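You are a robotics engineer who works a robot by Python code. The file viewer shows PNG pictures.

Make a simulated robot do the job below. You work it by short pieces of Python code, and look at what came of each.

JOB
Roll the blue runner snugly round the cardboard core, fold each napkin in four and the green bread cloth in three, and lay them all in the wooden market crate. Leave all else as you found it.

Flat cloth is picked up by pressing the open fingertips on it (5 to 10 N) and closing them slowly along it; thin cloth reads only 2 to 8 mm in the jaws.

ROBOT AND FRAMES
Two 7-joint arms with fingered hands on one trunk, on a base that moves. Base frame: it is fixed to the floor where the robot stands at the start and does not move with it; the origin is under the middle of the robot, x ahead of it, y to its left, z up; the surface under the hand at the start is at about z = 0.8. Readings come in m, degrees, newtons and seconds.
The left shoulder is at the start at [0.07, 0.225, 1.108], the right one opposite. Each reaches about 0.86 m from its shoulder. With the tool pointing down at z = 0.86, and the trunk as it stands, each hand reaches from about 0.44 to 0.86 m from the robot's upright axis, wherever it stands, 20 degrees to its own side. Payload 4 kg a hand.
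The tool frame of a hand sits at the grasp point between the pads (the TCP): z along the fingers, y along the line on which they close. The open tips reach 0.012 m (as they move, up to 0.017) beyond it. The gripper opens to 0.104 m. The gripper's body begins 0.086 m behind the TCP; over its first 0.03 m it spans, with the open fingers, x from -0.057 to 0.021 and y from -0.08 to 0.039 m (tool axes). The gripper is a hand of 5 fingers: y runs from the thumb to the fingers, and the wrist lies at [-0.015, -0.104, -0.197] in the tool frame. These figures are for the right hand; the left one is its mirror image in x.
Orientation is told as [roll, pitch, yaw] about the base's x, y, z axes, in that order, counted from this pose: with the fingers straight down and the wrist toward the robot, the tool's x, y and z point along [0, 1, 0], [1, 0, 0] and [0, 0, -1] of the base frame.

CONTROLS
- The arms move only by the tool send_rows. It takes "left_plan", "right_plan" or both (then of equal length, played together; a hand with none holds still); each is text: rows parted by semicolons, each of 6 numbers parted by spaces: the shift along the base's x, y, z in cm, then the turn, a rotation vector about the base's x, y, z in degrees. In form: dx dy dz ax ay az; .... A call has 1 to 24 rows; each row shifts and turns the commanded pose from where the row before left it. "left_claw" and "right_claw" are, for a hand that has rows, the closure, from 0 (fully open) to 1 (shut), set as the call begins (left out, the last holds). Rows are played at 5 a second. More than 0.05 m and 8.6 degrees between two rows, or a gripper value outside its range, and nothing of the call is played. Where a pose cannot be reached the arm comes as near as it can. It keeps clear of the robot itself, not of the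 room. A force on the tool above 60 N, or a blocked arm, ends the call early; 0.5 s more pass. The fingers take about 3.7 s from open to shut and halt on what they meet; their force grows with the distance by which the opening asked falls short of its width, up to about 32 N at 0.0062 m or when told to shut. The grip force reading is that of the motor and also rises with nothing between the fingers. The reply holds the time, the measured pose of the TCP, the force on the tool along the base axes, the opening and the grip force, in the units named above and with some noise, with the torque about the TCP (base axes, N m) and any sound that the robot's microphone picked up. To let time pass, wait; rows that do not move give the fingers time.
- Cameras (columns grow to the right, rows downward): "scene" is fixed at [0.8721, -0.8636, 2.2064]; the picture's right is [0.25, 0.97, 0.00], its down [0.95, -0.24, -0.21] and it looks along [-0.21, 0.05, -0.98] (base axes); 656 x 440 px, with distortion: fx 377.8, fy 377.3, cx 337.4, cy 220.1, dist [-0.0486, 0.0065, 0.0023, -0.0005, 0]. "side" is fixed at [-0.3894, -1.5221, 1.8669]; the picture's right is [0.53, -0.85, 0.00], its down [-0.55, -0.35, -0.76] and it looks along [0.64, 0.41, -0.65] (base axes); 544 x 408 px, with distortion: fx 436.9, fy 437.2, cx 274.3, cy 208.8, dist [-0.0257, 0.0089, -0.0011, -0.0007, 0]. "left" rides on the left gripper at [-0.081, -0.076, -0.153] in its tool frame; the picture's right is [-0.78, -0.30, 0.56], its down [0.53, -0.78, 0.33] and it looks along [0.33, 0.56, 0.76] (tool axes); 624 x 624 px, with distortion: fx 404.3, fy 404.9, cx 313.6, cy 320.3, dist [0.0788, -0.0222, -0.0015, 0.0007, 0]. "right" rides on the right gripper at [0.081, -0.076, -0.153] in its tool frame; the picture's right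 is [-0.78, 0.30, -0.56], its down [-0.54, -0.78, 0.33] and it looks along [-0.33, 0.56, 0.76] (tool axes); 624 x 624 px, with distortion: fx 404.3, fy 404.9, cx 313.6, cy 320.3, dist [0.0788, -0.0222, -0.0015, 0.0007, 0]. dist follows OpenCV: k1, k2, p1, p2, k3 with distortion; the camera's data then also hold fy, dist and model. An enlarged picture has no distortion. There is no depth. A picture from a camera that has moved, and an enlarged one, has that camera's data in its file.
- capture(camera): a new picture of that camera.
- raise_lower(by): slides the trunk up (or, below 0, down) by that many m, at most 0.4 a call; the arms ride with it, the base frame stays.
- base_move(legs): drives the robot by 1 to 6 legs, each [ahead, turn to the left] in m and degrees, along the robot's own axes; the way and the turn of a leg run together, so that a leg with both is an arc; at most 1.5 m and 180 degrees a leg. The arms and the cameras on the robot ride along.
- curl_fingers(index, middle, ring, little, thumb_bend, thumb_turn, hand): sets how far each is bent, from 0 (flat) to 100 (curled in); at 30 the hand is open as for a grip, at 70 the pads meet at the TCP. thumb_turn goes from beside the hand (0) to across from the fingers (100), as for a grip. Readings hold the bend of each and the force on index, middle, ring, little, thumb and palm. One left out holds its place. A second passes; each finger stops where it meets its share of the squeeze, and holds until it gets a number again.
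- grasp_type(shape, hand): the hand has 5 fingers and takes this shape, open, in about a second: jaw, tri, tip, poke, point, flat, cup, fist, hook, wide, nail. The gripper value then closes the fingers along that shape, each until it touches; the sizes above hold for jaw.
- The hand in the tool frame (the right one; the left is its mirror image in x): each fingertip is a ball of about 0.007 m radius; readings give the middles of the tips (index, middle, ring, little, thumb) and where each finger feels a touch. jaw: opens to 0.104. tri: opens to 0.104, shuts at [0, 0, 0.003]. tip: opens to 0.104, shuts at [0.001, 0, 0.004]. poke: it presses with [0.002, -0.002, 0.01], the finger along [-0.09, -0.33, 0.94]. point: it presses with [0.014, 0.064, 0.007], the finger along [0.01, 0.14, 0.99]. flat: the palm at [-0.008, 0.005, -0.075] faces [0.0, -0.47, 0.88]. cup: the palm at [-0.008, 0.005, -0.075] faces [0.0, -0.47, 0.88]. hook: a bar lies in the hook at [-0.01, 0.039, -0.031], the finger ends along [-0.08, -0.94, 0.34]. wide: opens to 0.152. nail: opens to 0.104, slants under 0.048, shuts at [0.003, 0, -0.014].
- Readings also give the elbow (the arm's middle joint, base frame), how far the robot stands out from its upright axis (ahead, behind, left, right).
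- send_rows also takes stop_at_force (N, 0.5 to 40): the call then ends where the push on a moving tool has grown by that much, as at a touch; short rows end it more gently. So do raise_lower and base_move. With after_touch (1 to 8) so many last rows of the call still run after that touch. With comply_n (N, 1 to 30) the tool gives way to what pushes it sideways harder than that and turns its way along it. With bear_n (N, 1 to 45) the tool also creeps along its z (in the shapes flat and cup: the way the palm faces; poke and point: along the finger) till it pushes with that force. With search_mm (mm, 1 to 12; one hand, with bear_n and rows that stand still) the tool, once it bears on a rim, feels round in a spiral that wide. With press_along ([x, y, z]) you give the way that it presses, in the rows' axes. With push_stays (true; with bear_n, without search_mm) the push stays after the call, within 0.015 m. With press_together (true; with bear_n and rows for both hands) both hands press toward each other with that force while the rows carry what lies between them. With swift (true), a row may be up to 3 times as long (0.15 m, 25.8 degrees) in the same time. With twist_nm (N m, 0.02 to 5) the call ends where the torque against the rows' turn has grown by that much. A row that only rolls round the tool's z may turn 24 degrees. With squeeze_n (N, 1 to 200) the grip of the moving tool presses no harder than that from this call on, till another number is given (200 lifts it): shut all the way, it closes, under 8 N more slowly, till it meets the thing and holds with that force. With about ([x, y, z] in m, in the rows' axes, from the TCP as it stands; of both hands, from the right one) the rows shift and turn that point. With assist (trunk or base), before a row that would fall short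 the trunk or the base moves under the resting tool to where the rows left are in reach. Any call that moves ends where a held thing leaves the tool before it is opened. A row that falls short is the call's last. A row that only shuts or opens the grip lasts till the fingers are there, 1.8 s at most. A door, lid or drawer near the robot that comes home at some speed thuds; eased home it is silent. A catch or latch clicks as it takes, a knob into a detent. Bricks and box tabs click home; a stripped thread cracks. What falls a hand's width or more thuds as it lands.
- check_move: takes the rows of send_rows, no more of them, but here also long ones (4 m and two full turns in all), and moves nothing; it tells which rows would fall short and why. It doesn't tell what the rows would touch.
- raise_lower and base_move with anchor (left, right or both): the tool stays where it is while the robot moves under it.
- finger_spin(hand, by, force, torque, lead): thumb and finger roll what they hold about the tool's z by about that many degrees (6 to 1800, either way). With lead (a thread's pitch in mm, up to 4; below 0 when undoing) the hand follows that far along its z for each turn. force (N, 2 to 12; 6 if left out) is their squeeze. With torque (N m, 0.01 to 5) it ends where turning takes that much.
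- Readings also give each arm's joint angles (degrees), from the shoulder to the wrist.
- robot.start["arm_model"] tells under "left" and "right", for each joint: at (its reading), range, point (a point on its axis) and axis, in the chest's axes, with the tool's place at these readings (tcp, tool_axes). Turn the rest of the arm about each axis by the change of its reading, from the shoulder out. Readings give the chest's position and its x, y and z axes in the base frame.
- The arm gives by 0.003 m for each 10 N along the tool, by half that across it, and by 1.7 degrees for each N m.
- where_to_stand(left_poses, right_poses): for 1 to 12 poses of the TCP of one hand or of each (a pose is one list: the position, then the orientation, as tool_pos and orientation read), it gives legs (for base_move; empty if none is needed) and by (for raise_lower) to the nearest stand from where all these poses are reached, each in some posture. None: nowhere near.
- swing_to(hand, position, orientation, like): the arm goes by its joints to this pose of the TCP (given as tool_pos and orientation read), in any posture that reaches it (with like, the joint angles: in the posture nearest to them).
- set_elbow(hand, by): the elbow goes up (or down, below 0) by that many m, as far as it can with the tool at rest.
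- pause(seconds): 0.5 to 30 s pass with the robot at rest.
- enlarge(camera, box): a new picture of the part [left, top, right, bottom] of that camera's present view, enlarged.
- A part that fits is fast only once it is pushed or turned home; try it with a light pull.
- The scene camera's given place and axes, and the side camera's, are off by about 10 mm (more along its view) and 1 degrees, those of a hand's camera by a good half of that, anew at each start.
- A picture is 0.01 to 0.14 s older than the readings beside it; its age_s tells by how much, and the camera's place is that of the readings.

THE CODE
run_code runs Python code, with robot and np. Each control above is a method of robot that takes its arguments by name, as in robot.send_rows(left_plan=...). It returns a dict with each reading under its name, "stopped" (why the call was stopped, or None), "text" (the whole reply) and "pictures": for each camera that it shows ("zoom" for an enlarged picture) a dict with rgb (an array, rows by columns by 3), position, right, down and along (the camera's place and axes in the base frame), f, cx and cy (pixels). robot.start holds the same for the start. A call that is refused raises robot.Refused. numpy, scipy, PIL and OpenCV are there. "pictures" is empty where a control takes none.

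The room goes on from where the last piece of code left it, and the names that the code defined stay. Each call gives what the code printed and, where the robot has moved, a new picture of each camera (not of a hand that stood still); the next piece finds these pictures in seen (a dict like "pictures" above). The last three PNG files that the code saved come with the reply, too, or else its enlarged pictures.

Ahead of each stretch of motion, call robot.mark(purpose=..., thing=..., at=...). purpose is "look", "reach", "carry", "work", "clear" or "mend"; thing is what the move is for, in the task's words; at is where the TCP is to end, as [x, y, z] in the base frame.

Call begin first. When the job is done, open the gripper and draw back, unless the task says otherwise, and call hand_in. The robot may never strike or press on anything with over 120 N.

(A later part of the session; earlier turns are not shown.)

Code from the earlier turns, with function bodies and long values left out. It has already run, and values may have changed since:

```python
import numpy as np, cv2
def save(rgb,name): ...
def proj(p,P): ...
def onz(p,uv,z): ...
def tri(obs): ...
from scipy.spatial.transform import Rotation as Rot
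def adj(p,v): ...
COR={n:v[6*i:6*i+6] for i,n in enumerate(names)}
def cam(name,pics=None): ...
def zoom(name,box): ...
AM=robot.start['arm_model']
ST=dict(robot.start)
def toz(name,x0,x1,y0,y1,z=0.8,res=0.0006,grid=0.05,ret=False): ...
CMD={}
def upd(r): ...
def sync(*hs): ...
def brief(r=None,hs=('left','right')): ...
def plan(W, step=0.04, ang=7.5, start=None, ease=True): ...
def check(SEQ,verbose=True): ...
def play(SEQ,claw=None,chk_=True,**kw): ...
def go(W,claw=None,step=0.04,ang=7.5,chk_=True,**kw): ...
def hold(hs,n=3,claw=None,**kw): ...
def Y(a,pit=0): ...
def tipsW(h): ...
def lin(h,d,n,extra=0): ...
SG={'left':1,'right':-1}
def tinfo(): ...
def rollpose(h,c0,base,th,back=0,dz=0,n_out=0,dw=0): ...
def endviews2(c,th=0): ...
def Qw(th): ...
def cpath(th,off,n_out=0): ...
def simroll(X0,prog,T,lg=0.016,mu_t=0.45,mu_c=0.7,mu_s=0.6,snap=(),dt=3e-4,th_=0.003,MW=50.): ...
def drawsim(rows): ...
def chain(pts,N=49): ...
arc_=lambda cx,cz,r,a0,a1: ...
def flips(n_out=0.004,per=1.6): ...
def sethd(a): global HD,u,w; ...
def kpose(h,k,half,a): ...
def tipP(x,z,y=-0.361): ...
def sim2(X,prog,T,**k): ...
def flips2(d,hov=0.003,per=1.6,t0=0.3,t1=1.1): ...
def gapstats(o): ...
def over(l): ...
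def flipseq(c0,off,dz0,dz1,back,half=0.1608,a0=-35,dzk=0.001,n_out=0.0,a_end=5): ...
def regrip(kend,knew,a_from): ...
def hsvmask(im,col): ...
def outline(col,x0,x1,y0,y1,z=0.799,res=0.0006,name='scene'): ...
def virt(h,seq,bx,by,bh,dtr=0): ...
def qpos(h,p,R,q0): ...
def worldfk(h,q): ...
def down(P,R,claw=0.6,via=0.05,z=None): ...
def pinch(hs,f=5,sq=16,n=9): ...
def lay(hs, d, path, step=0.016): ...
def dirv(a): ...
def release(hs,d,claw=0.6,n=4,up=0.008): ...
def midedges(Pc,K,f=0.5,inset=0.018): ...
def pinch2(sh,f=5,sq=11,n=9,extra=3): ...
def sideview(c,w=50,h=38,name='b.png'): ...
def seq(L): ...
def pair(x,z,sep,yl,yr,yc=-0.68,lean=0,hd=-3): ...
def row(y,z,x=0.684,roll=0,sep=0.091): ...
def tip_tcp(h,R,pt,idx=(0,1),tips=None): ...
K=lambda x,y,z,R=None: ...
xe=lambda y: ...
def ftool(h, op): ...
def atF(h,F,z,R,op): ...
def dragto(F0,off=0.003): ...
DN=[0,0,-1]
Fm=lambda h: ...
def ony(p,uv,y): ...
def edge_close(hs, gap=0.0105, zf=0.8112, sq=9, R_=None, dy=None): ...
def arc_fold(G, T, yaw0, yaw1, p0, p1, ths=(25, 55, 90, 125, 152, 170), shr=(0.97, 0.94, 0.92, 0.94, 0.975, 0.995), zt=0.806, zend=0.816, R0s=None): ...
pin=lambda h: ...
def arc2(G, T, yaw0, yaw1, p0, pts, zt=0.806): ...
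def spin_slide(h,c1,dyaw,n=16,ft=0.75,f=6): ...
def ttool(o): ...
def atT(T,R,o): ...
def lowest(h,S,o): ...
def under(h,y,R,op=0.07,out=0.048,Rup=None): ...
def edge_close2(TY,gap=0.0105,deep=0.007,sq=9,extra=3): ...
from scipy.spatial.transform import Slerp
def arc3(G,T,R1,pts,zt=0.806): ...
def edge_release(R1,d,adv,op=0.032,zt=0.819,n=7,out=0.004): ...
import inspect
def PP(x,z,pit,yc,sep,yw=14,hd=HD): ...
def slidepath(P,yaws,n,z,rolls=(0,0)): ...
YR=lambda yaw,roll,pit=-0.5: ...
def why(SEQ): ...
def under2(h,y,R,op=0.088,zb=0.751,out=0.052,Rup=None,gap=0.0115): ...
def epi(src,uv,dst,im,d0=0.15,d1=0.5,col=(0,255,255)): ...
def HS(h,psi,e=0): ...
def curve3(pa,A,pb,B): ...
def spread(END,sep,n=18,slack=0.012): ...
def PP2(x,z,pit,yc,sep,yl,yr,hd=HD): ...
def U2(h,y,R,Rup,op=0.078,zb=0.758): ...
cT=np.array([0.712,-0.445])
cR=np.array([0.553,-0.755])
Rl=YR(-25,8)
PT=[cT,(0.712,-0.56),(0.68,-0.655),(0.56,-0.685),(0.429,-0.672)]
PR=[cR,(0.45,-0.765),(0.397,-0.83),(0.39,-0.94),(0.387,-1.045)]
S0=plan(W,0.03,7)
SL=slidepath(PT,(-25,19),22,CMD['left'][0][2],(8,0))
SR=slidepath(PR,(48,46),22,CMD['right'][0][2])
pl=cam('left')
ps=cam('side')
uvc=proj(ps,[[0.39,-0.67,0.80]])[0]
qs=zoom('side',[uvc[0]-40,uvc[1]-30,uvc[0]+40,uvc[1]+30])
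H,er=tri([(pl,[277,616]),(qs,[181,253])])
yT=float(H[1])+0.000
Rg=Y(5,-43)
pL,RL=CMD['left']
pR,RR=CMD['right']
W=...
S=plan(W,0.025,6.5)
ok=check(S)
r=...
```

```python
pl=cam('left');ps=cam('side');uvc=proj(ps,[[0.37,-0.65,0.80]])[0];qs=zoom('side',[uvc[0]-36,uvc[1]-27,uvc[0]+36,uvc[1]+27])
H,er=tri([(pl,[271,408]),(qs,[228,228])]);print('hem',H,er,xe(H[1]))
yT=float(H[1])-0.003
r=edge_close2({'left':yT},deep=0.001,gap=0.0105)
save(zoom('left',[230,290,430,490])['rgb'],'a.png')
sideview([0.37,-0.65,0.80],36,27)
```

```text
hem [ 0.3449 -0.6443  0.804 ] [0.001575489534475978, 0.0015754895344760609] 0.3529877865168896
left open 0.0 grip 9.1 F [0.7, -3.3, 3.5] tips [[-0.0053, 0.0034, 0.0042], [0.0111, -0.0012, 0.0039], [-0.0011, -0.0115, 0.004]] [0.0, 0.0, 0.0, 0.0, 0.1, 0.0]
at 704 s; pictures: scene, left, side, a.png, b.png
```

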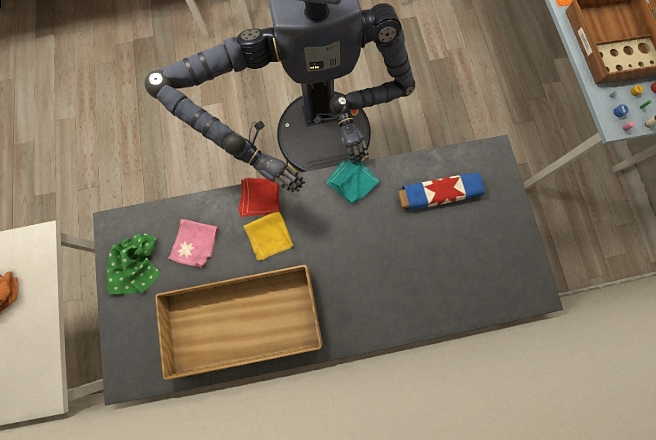

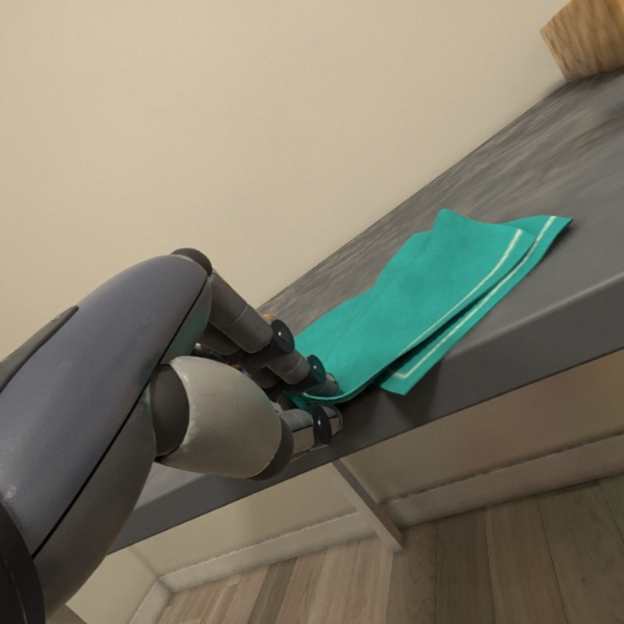

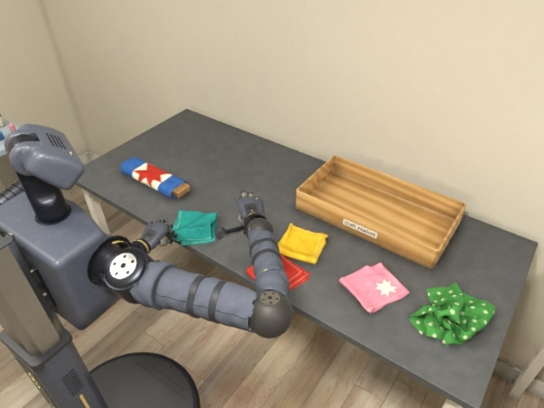

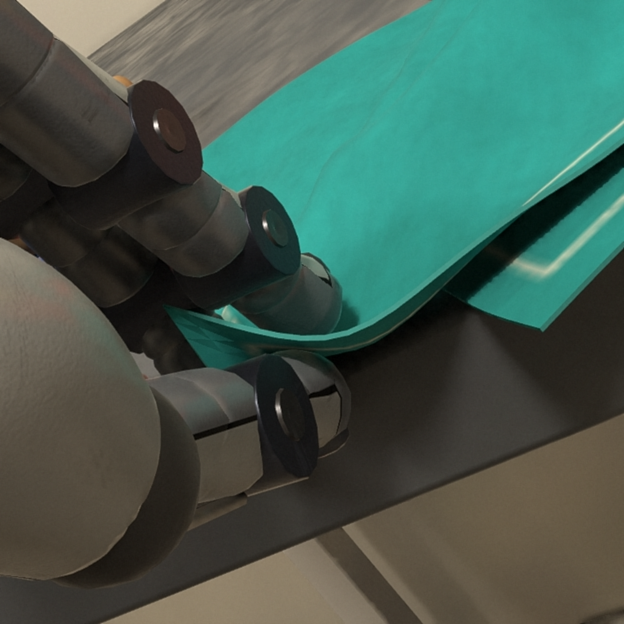

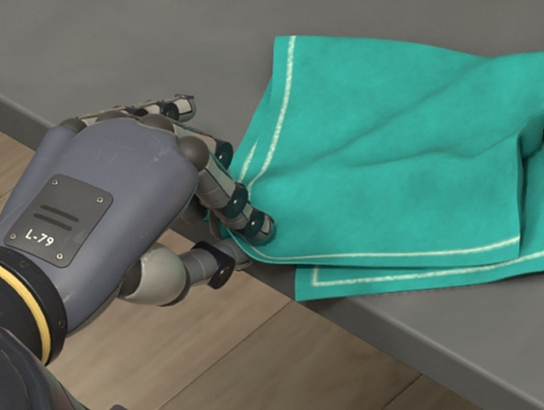

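```python
sync();pR,RR=CMD['right'];sl=Slerp([0,1],Rot.from_matrix([RR,HS('right',72,10)]))
W={'left':[((0.375,-0.65,0.875),Y(4,-43)),((0.455,-0.655,1.03),Y(0,-38)),((0.525,-0.63,1.28),Y(-5,-25))],
   'right':[(pR+[0.002,0.005,0.008],sl(0.12).as_matrix()),((0.435,-0.865,1.0),sl(0.5).as_matrix()),((0.455,-0.80,1.03),HS('right',72,10))]}
robot.mark(purpose='mend',thing='teal napkin',at=list(W['left'][-1][0]))
r=go(W,claw={'right':0.74},step=0.035);brief(r)
sideview([0.5,-0.64,1.06],80,60)
save(zoom('scene',[320,120,440,220])['rgb'],'a.png')
```

```text
l pos [0.5245, -0.6301, 1.2796] ori [0.2, -24.9, -5.3] F [-0.2, -1.3, 0.4] open 0.0 grip 9.5 ff [0.0, 0.1, 0.0, 0.0, 0.0, 0.1]
r pos [0.4553, -0.8003, 1.0295] ori [80.1, -0.1, -18.0] F [0.5, 0.1, 4.2] open 0.0281 grip 0.0 ff [0.0, 0.1, 0.0, 0.0, 0.0, 0.0]
   left joints allow a turn about the tool's z of : [120.0, -110.0]
   right joints allow a turn about the tool's z of : [20.0, -340.0]
at 708 s; pictures: scene, right, left, side, b.png, a.png
```

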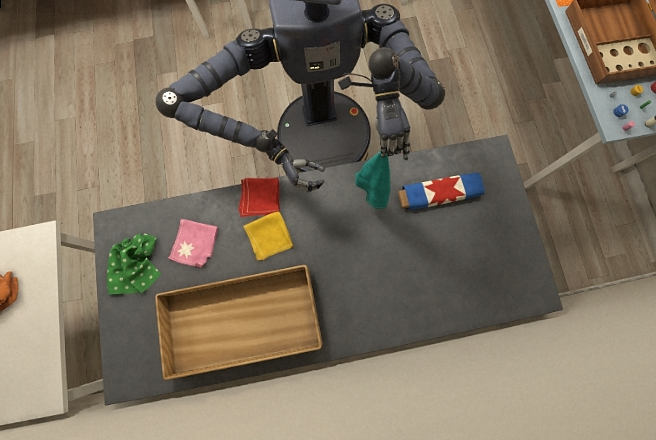

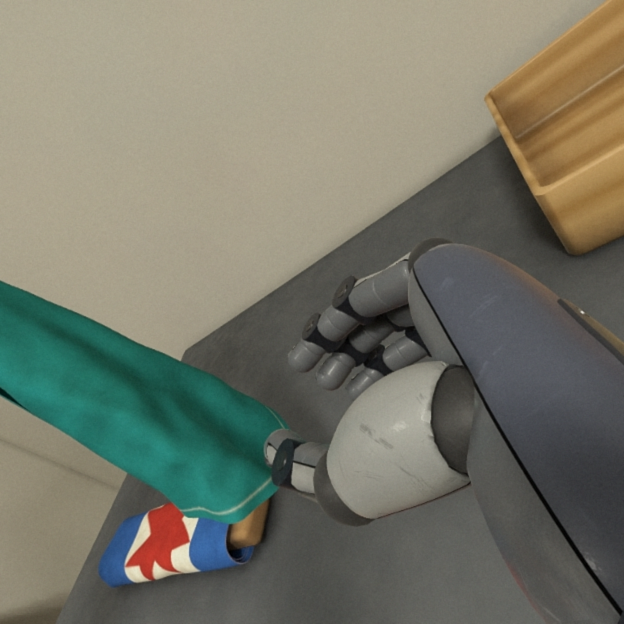

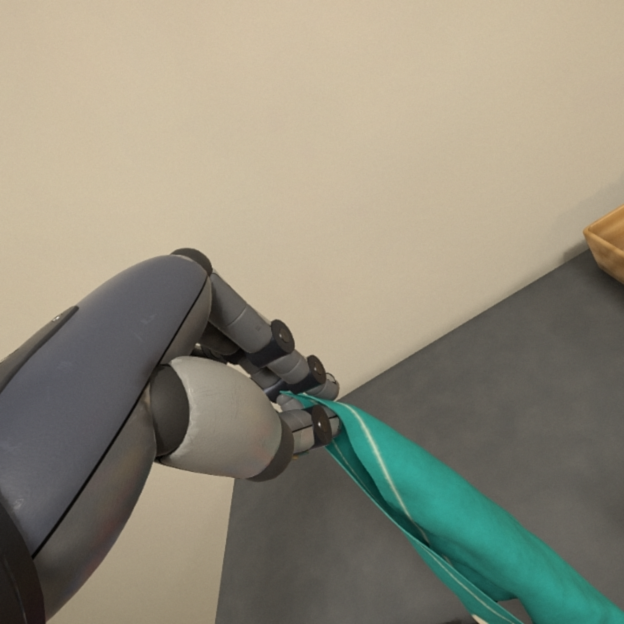

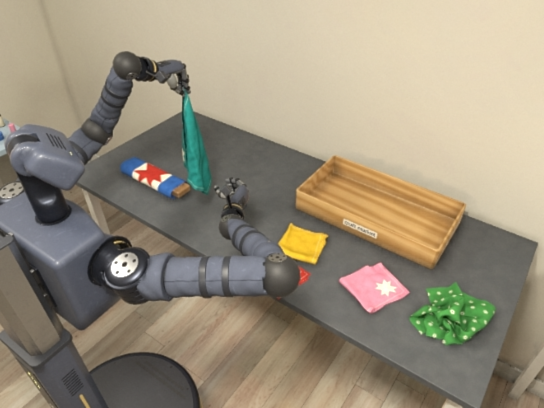

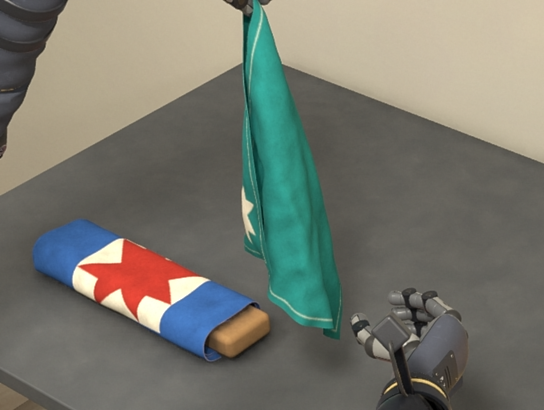

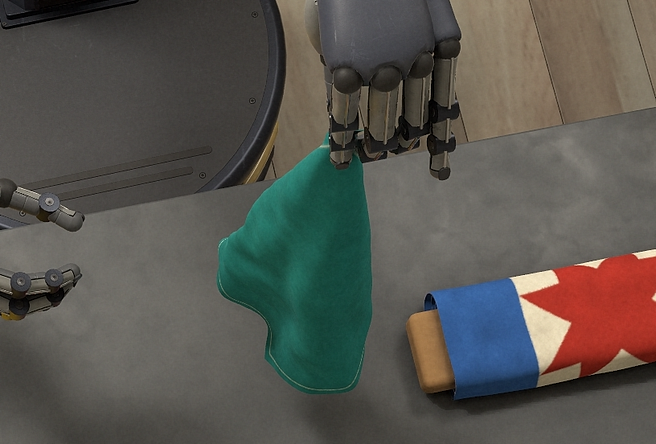

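```python
sync();pL,RL=CMD['left']
print(ST['left_joint angles'],AM['left']['range'])
for P,pit in (((0.50,-0.60,1.27),-10),((0.47,-0.56,1.27),-10),((0.50,-0.60,1.26),5),((0.45,-0.55,1.28),-25)):
    for yw in (80,110,140,170):
        Wp=[(pL+(np.array(P)-pL)*f,Y(-5+(yw+5)*f,-25+(pit+25)*f)) for f in (0.25,0.5,0.75,1)]
        print(P,pit,yw,str(why({'left':Wp}))[:130])
qs=zoom('side',[170,130,226,200]);save(qs['rgb'],'a.png');save(zoom('left',[330,420,620,620])['rgb'],'b.png')
```

```text
[96.1, 13.0, -38.7, 91.8, 34.0, -108.7, 40.2] [[-66.0, 170.0], [-23.0, 147.0], [-147.0, 147.0], [2.0, 144.0], [-164.0, 164.0], [-115.0, 115.0], [-172.0, 172.0]]
(0.5, -0.6, 1.27) -10 80 ["left hand would fall short: row 4 (row 4: the arm would meet the robot's body; short by 0.002 m and 4.0 degrees; the last pose i
(0.5, -0.6, 1.27) -10 110 ["left hand would fall short: row 3, 4 (row 3: the arm would meet the robot's body; short by 0.003 m and 9.0 degrees; the last pos
(0.5, -0.6, 1.27) -10 140 ["left hand would fall short: row 3, 4 (row 3: the arm would meet the robot's body; short by 0.009 m and 34.0 degrees; no clear po
(0.5, -0.6, 1.27) -10 170 ["left hand would fall short: row 2, 3, 4 (row 2: the arm would meet the robot's body; short by 0.003 m and 13.0 degrees; no clear
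(0.47, -0.56, 1.27) -10 80 ok
(0.47, -0.56, 1.27) -10 110 ['left hand would fall short: row 4 (row 4: joint 3, 6 at its end (1 is at the shoulder); short by 0.021 m and 29.0 degrees; the l
(0.47, -0.56, 1.27) -10 140 ["left hand would fall short: row 3, 4 (row 3: the arm would meet the robot's body; short by 0.016 m and 27.0 degrees; no clear po
(0.47, -0.56, 1.27) -10 170 ["left hand would fall short: row 2, 3, 4 (row 2: the arm would meet the robot's body; short by 0.004 m and 8.0 degrees; no clear 
(0.5, -0.6, 1.26) 5 80 ok
(0.5, -0.6, 1.26) 5 110 ["left hand would fall short: row 3, 4 (row 3: the arm would meet the robot's body; short by 0.002 m and 5.0 degrees; the last pos
(0.5, -0.6, 1.26) 5 140 ["left hand would fall short: row 3, 4 (row 3: the arm would meet the robot's body; short by 0.009 m and 31.0 degrees; the last po
(0.5, -0.6, 1.26) 5 170 ["left hand would fall short: row 2, 3, 4 (row 2: the arm would meet the robot's body; short by 0.003 m and 11.0 degrees; the last
(0.45, -0.55, 1.28) -25 80 ok
(0.45, -0.55, 1.28) -25 110 ['left hand would fall short: row 4 (row 4: joint 3, 6 at its end (1 is at the shoulder); short by 0.026 m and 30.0 degrees; the l
(0.45, -0.55, 1.28) -25 140 ["left hand would fall short: row 3, 4 (row 3: the arm would meet the robot's body; short by 0.02 m and 27.0 degrees; no clear pos
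(0.45, -0.55, 1.28) -25 170 ["left hand would fall short: row 2, 3, 4 (row 2: the arm would meet the robot's body; short by 0.005 m and 8.0 degrees; no clear
at 710 s; pictures: scene, side, a.png, b.png
```

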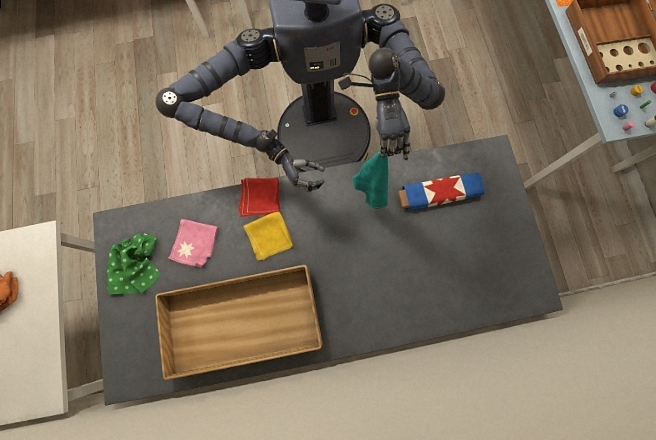

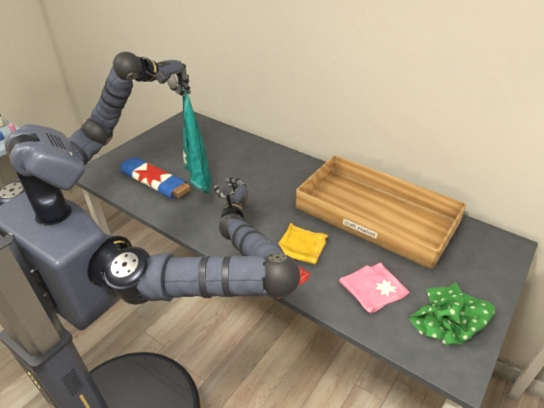

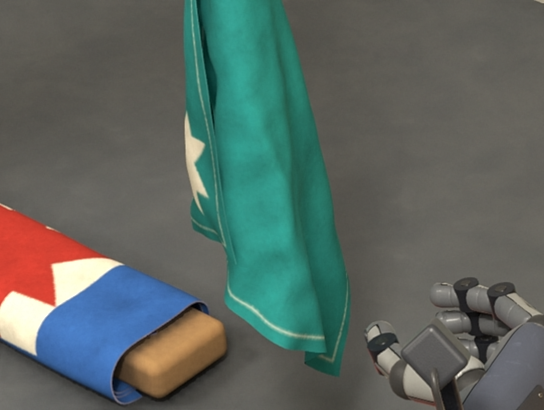

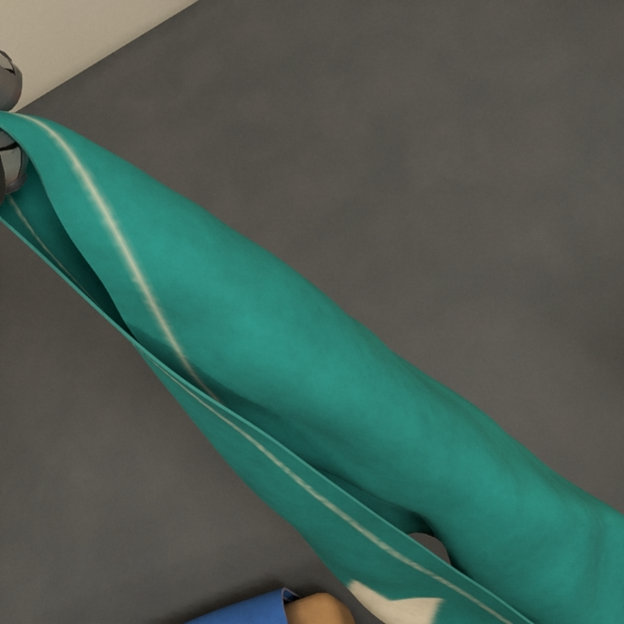

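```python
qs=zoom('side',[172,128,212,173]);ql=zoom('left',[400,500,560,623]);save(qs['rgb'],'a.png');save(ql['rgb'],'b.png');print(qs['rgb'].shape,ql['rgb'].shape)
save(zoom('right',[0,300,200,500])['rgb'],'c.png')
```

```text
(410, 544, 3) (624, 624, 3)
at 710 s; pictures: a.png, b.png, c.png
```

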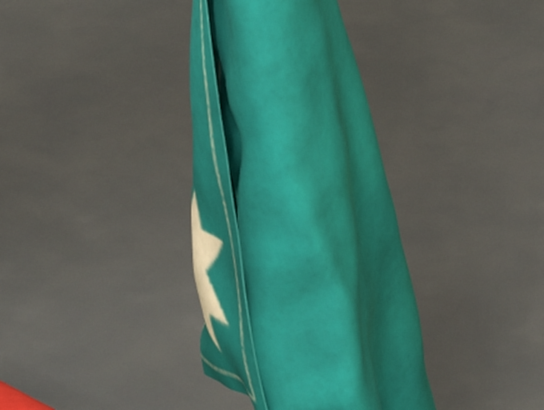

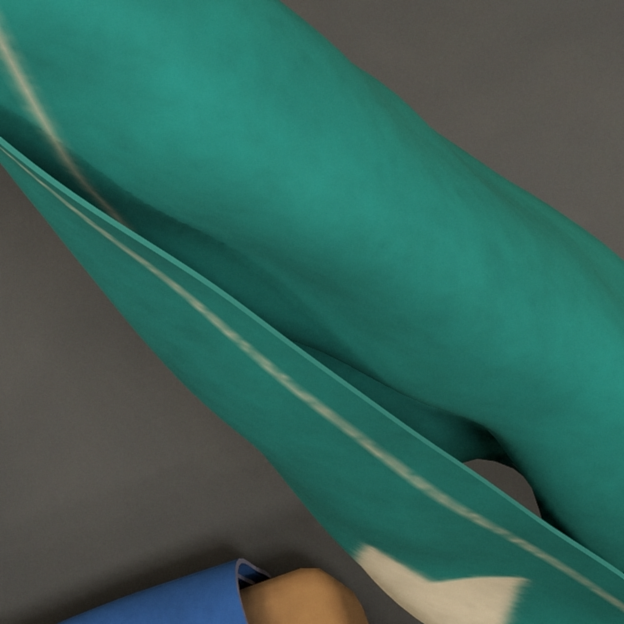

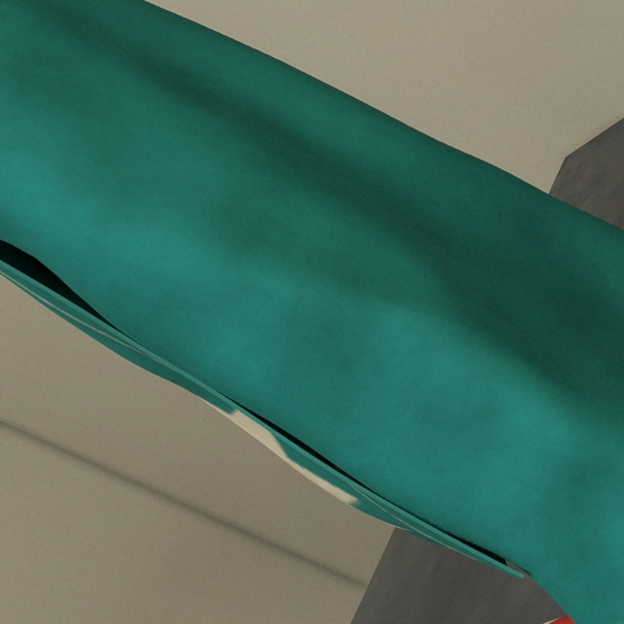

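```python
qr=zoom('right',[0,300,200,500]);qs=zoom('side',[172,140,212,185]);save(qs['rgb'],'a.png')
qs0=zoom('side',[172,128,212,173])
print('edge L-S',curve3(ql,[(200,283),(330,373),(460,462),(545,520),(620,572)],qs0,[(206,0),(216,100),(232,185),(243,270),(253,350),(266,410)]))
print('edge L-R',curve3(ql,[(200,283),(330,373),(460,462),(545,520),(620,572)],qr,[(0,263),(120,335),(225,402),(330,468),(420,522),(523,574)]))
print('star tips',tri([(ql,(530,579)),(qs0,(223,243))]),tri([(ql,(365,545)),(qs0,(194,192))]))
print('tip',tri([(qr,(523,576)),(qs0,(262,412))]))
```

```text
edge L-S [[ 0.5026 -0.6264  1.1517  0.0022]
 [ 0.4889 -0.6376  1.146   0.    ]
 [ 0.4807 -0.6442  1.1281  0.    ]
 [ 0.4805 -0.6456  1.1021  0.    ]
 [ 0.478  -0.6481  1.0835  0.    ]]
edge L-R [[ 0.5089 -0.6122  1.1187  0.0236]
 [ 0.4953 -0.6274  1.1176  0.0128]
 [ 0.4833 -0.6409  1.117   0.0036]
 [ 0.4775 -0.6474  1.1107  0.    ]
 [ 0.4746 -0.65    1.0941  0.    ]]
star tips (array([ 0.4892, -0.6292,  1.0572]), [0.0008724791274788383, 0.0008724791274787637]) (array([ 0.4984, -0.6091,  1.0674]), [0.0008134224968386866, 0.0008134224968389948])
tip (array([ 0.462 , -0.6613,  1.0083]), [0.0009627083346794254, 0.0009627083346794442])
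at 710 s; pictures: a.png
```

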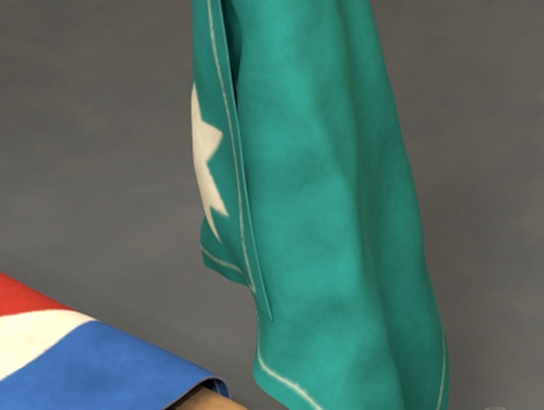

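```python
TP,er=tri([(qr,(523,576)),(qs,(271,320))]);print(TP,er)
Ep=TP+0.016*dirv(57)+np.array([0.004,0.003,0.020]);Rh=HS('right',52,2);pg=Ep-Rh[:,2]*0.004
W={'right':[(pg-Rh[:,2]*0.085+[0.012,-0.012,0.004],HS('right',60,6)),(pg-Rh[:,2]*0.04,Rh)]};S=plan(W,0.025,7);w=why(S);print(w,why({'right':S['right']+[(pg,Rh)]}))
if w=='ok':
    robot.mark(purpose='mend',thing='teal napkin',at=list(pg))
    r=play(S,claw=0.78);brief(r);print(tipsW('right').round(3))
    qr=zoom('right',[130,280,400,550]);save(qr['rgb'],'a.png');qs=zoom('side',[160,140,220,185]);save(qs['rgb'],'b.png');qc=zoom('scene',[335,150,395,190]);save(qc['rgb'],'c.png')
```

```text
[ 0.4546 -0.6736  1.0127] [0.0013341773915373873, 0.0013341773915375445]
['right hand would fall short: row 4, 5 (row 4: joint 5 at its end (1 is at the shoulder); short by 0.014 m and 3.0 degrees; another posture of the arm reaches the last pose; with assist the robot looks'] ['right hand would fall short: row 4, 5, 7 (row 4: joint 5 at its end (1 is at the shoulder); short by 0.014 m and 3.0 degrees; another posture of the arm reaches the last pose; with assist the robot lo']
at 710 s; pictures: scene, side
```

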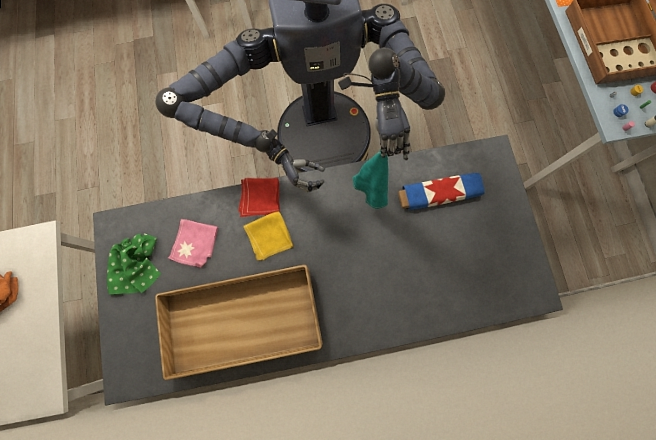

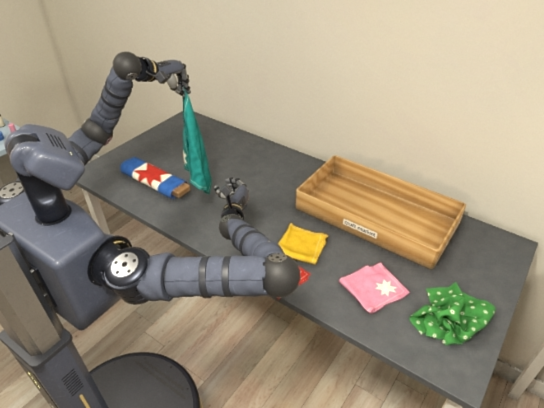

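```python
print(ST['right_joint angles'],ST['right_elbow'])
TP=np.array([0.465,-0.660,1.003]);Ep=TP+0.016*dirv(57)+np.array([0.003,0.002,0.020])
for psi,el in ((55,2),(55,12),(55,20),(62,10),(62,20),(55,-8)):
    Rh=HS('right',psi,el);pg=Ep-Rh[:,2]*0.004
    W={'right':[(pg-Rh[:,2]*0.09+[0.012,-0.012,0.0],HS('right',psi+5,el)),(pg-Rh[:,2]*0.045,Rh),(pg,Rh)]};S=plan(W,0.025,7);print(psi,el,str(why(S))[:140])
```

```text
[105.3, 62.9, -122.4, 127.8, 154.8, 28.6, 19.5] [0.139, -1.203, 1.152]
55 2 ok
55 12 ['right hand would fall short: row 3, 4, 5, 6, 7 (row 3: joint 3, 5 at its end (1 is at the shoulder); short by 0.011 m and 2.0 degrees; ano
55 20 ['right hand would fall short: row 3, 4, 5, 6, 8 (row 3: joint 3, 5 at its end (1 is at the shoulder); short by 0.021 m and 5.0 degrees; ano
62 10 ['right hand would fall short: row 5, 6, 7, 8 (row 5: joint 3, 5 at its end (1 is at the shoulder); short by 0.022 m and 3.0 degrees; anothe
62 20 ['right hand would fall short: row 3, 4, 5, 6 (row 3: joint 3, 5 at its end (1 is at the shoulder); short by 0.019 m and 3.0 degrees; anothe
55 -8 ok
at 710 s; pictures: scene, side
```

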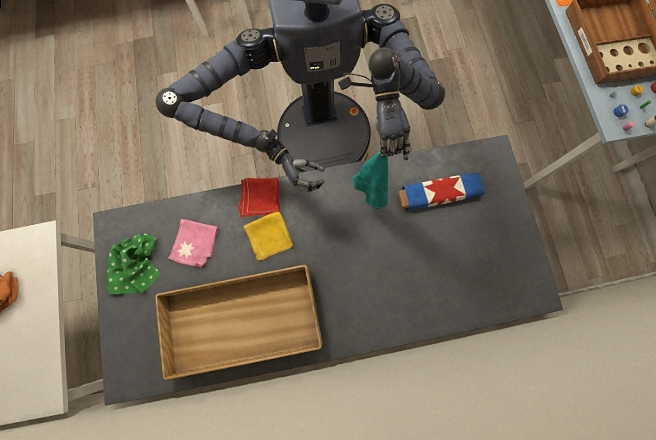

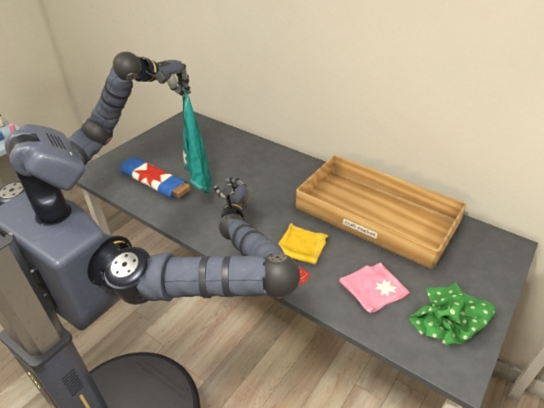

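```python
qr0=qr
Rh=HS('right',55,-8);pg=Ep-Rh[:,2]*0.004
W={'right':[(pg-Rh[:,2]*0.095+[0.012,-0.012,0.005],HS('right',60,-3)),(pg-Rh[:,2]*0.048,Rh)]}
robot.mark(purpose='mend',thing='teal napkin',at=list(pg))
r=go(W,claw=0.78,step=0.025);brief(r);print(tipsW('right').round(3))
qr=zoom('right',[130,280,400,550]);save(qr['rgb'],'a.png');qs=zoom('side',[160,140,220,185]);save(qs['rgb'],'b.png');qc=zoom('scene',[335,150,395,190]);save(qc['rgb'],'c.png')
```

```text
l pos [0.5248, -0.6302, 1.2788] ori [0.1, -25.0, -5.3] F [-0.3, -1.1, 0.0] open 0.0 grip 8.8 ff [0.0, 0.1, 0.0, 0.0, 0.1, 0.1]
r pos [0.4471, -0.6868, 1.0164] ori [97.9, 0.3, -35.3] F [-0.8, 0.5, 5.7] open 0.0244 grip 0.1 ff [0.1, 0.1, 0.0, 0.0, 0.0, 0.0]
   right joints allow a turn about the tool's z of : [20.0, -360.0]
[[ 0.465 -0.695  1.023]
 [ 0.465 -0.693  1.006]
 [ 0.465 -0.694  0.989]
 [ 0.461 -0.704  0.972]
 [ 0.433 -0.674  1.017]]
at 712 s; pictures: scene, right, side, a.png, b.png, c.png
```

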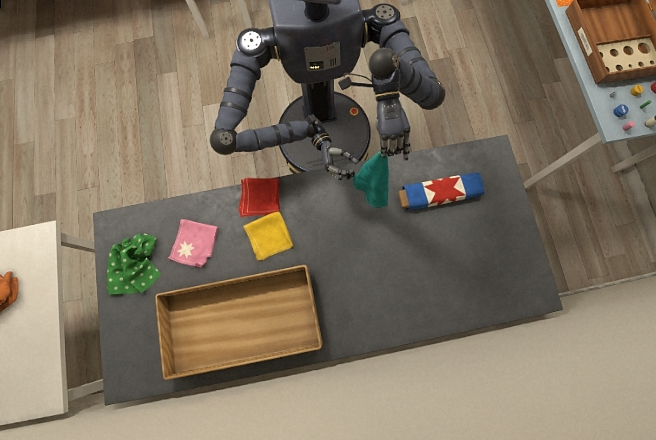

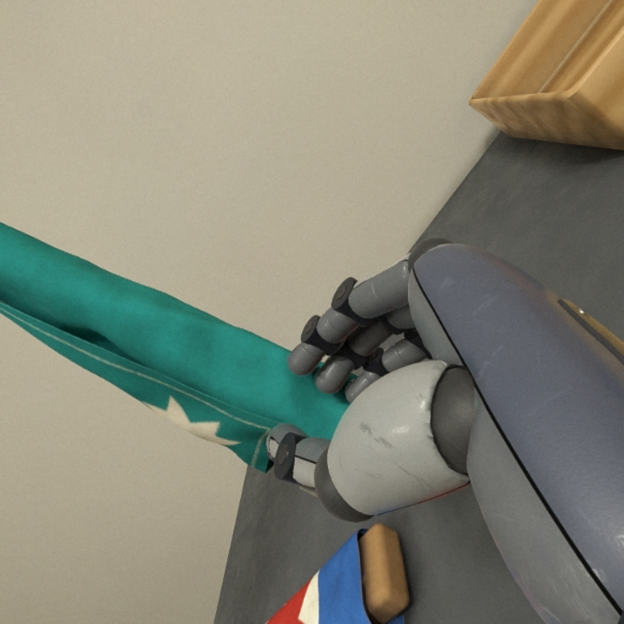

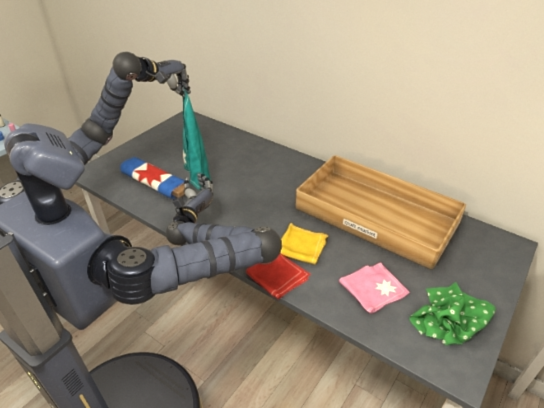

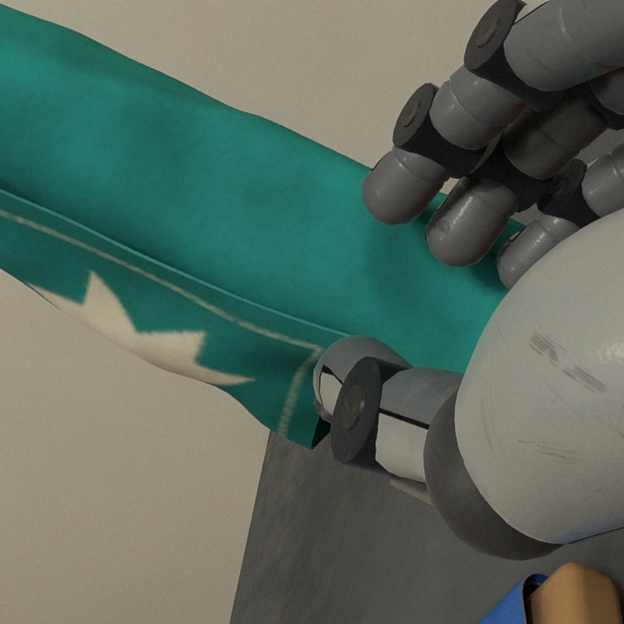

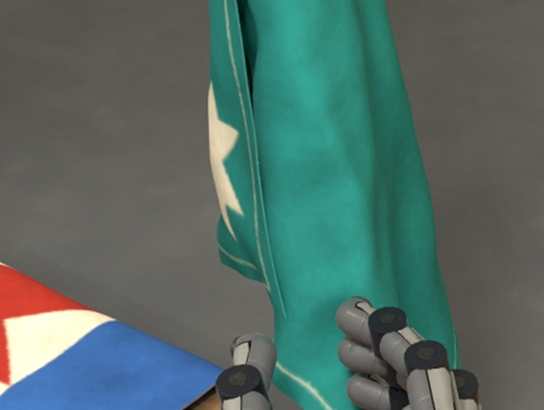

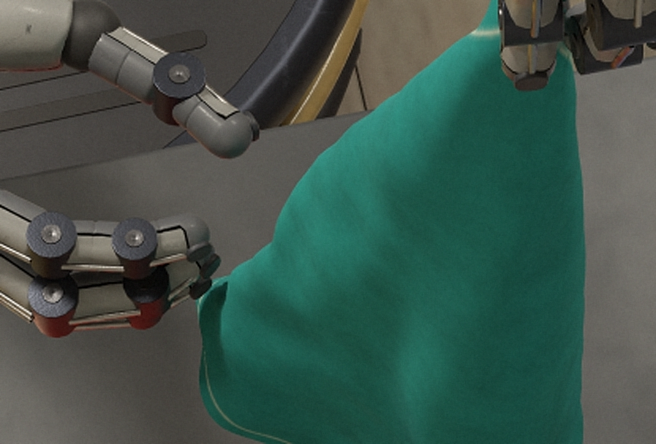

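```python
for n,a,b in (('hem',(322,349),(272,290)),('s1',(91,270),(240,135)),('s2',(206,332),(244,214)),('s3',(255,380),(236,240)),('low',(312,448),(220,262))):
    P,er=tri([(qr,a),(qs,b)]);print(n,P,np.round(er,4))
print(curve3(qr,[(10,193),(120,243),(230,290),(330,328)],qr0,[(0,263),(120,335),(225,402),(330,468),(420,522),(523,574)]))
print(curve3(qr,[(10,193),(120,243),(230,290),(330,328)],qs,[(235,0),(246,80),(259,165),(270,240),(286,318)]))
T=tipsW('right');print('side',proj(qs,T[[0,1,4]]),'right',proj(qr,T[[0,4]]))
```

```text
hem [ 0.461  -0.6545  1.0145] [0.004 0.004]
s1 [ 0.4789 -0.633   1.0643] [0.0034 0.0034]
s2 [ 0.4702 -0.6377  1.0362] [0.0033 0.0033]
s3 [ 0.4724 -0.6293  1.02  ] [0.0032 0.0032]
low [ 0.4847 -0.6065  0.9938] [0.0029 0.0029]
[[ 0.481  -0.6366  1.0883  0.0001]
 [ 0.4757 -0.6411  1.0625  0.    ]
 [ 0.4705 -0.6462  1.0372  0.0001]
 [ 0.4668 -0.6513  1.0145  0.0002]]
[[ 0.5066 -0.6176  1.091   0.    ]
 [ 0.502  -0.6217  1.0614  0.0001]
 [ 0.4965 -0.6272  1.0322  0.0001]
 [ 0.4871 -0.6368  1.0078  0.    ]]
side [[350.9837 297.9194]
 [350.8095 332.905 ]
 [251.0038 336.5177]] right [[401.3561 163.6507]
 [367.6444 355.1071]]
at 712 s; pictures: none, as the robot has not moved
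```

```python
r=robot.capture(camera='right');print([k for k in r if 'tool' in k or 'chest' in k],r.get('right_tool_pos'),r.get('right_orientation'),ST['right_tool_pos'],ST['right_orientation'],CMD['right'][0],r.get('chest position'))
upd(r);T=tipsW('right');print(T,'side',proj(qs,T[[0,1,4]]),'right',proj(qr,T[[0,4]]),'scene',proj(qc,T[[0,4]]))
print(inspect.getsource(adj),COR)
```

```text
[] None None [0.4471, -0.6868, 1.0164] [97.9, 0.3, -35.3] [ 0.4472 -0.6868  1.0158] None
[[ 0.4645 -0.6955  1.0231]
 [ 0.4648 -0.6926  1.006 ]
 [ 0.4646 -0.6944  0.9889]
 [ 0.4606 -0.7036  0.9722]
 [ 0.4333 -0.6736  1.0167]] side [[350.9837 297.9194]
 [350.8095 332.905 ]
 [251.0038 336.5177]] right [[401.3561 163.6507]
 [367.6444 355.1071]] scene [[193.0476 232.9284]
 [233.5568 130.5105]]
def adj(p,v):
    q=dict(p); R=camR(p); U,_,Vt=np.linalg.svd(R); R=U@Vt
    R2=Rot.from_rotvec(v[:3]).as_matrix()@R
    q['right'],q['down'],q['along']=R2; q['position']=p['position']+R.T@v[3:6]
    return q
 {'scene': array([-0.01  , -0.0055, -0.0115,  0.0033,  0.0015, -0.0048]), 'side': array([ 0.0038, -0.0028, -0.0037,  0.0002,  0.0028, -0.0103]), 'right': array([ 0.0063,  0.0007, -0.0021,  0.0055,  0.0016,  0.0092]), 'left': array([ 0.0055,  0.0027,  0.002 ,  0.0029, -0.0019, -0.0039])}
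at 712 s; pictures: none, as the robot has not moved
```

```python
sync('right');op=0.0245
def atF3(h,F,R,op): return (np.array(F,float)-R@ftool(h,op),R)
for psi,el in ((42,-10),(42,-16),(47,-10),(52,-10)):
    Rh=HS('right',psi,el)
    Fs=[(0.458,-0.678,1.018),(0.470,-0.658,1.020),(0.4815,-0.638,1.022)]
    W={'right':[atF3('right',Fs[0],HS('right',(55+psi)/2,el),op),atF3('right',Fs[1],Rh,op),atF3('right',Fs[2],Rh,op)]};S=plan(W,0.012,5);w=why(S);print(psi,el,str(w)[:120])
    if w=='ok':break
if w=='ok':
    r=play(S);brief(r,['right']);print(tipsW('right').round(3))
    save(zoom('right',[130,280,400,550])['rgb'],'a.png');save(zoom('side',[160,140,220,185])['rgb'],'b.png');save(zoom('scene',[335,150,395,190])['rgb'],'c.png')
```

```text
42 -10 ok
r pos [0.4653, -0.6262, 1.024] ori [99.7, -0.1, -47.7] F [-1.0, 0.4, 6.7] open 0.0244 grip 0.1 ff [0.1, 0.0, 0.0, 0.0, 0.1, 0.0]
   right joints allow a turn about the tool's z of : [50.0, -250.0]
[[ 0.48  -0.639  1.031]
 [ 0.482 -0.636  1.014]
 [ 0.482 -0.637  0.997]
 [ 0.476 -0.645  0.98 ]
 [ 0.455 -0.61   1.024]]
at 715 s; pictures: scene, right, side, a.png, b.png, c.png
```

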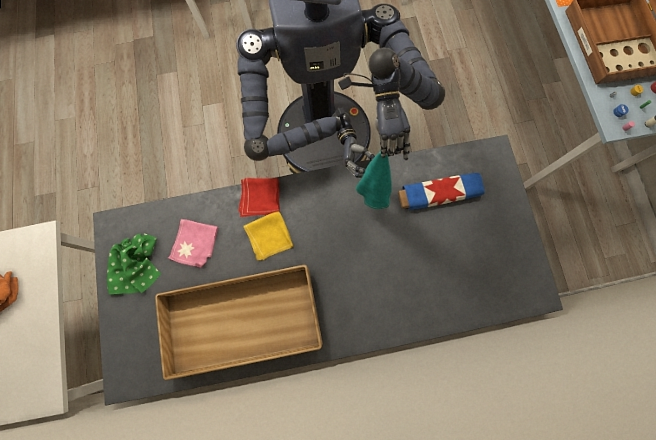

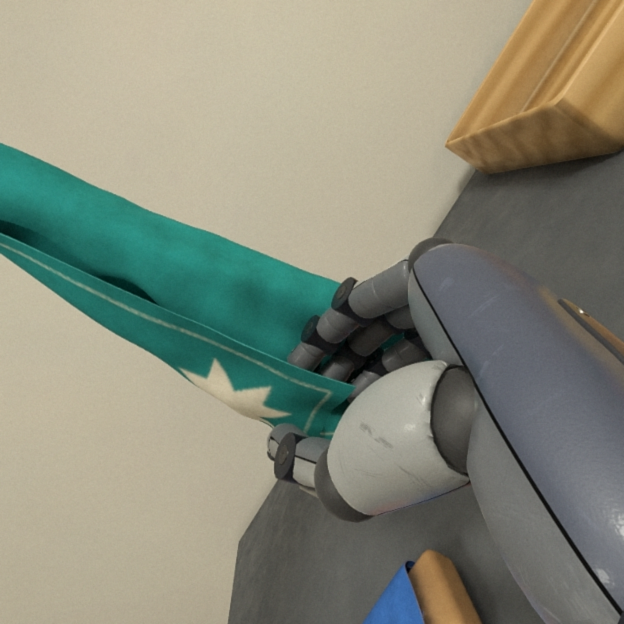

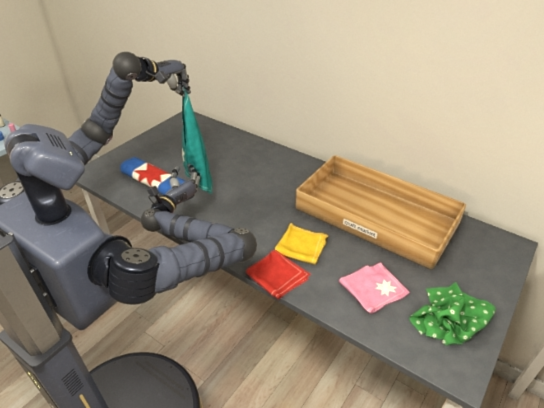

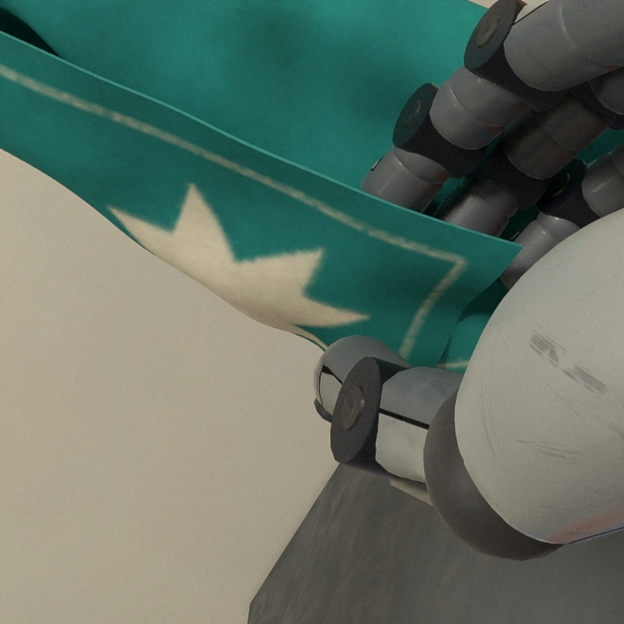

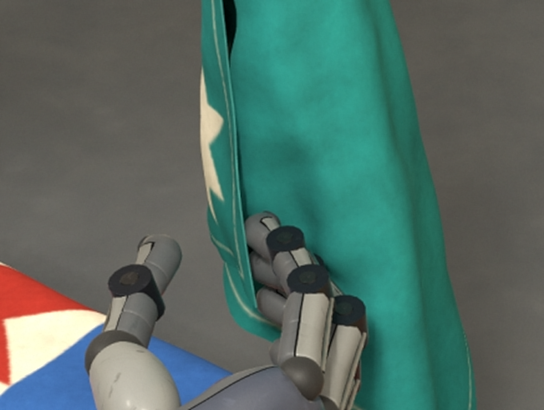

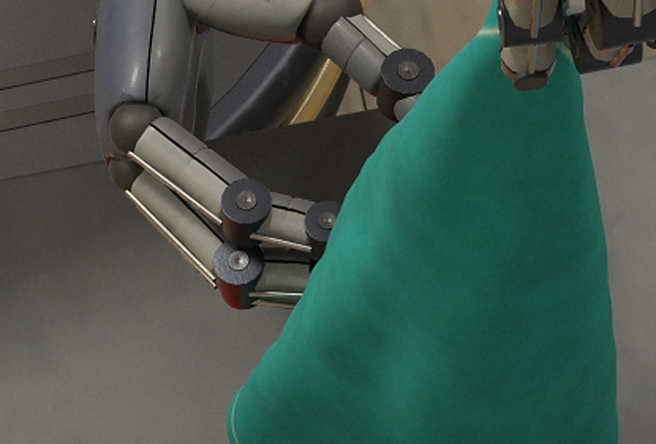

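```python
p,R=CMD['right']
r=play({'right':lin('right',R[:,1]*0.008,4,3)},claw=1.0,squeeze_n=9,chk_=False);brief(r,['right']);print(ST['right_fingertips'],ST['right_joint angles'])
save(zoom('right',[130,280,400,550])['rgb'],'a.png')
sync();print({h:pin(h) for h in SG},np.linalg.norm(pin('left')-pin('right')))
```

```text
r pos [0.4707, -0.6321, 1.0235] ori [99.7, -0.1, -47.7] F [-0.7, 0.0, 6.4] open 0.0 grip 8.8 ff [0.0, 0.1, 0.0, 0.1, 0.1, 0.0]
   left_mean force : [-0.03, -0.72, 0.74]
   right_mean force : [-0.86, -0.04, 6.44]
   right joints allow a turn about the tool's z of : [40.0, -250.0]
[[0.0069, 0.0036, 0.0033], [-0.0108, -0.0003, 0.0036], [-0.0278, 0.0, 0.0012], [-0.0434, 0.0016, -0.0125], [0.0011, -0.0076, 0.0035]] [66.4, 15.9, -95.0, 114.3, 146.8, 92.5, 6.3]
{'left': array([ 0.5246, -0.63  ,  1.2745]), 'right': array([ 0.4723, -0.628 ,  1.0242])} 0.25577477326201764
at 717 s; pictures: scene, right, side, a.png
```

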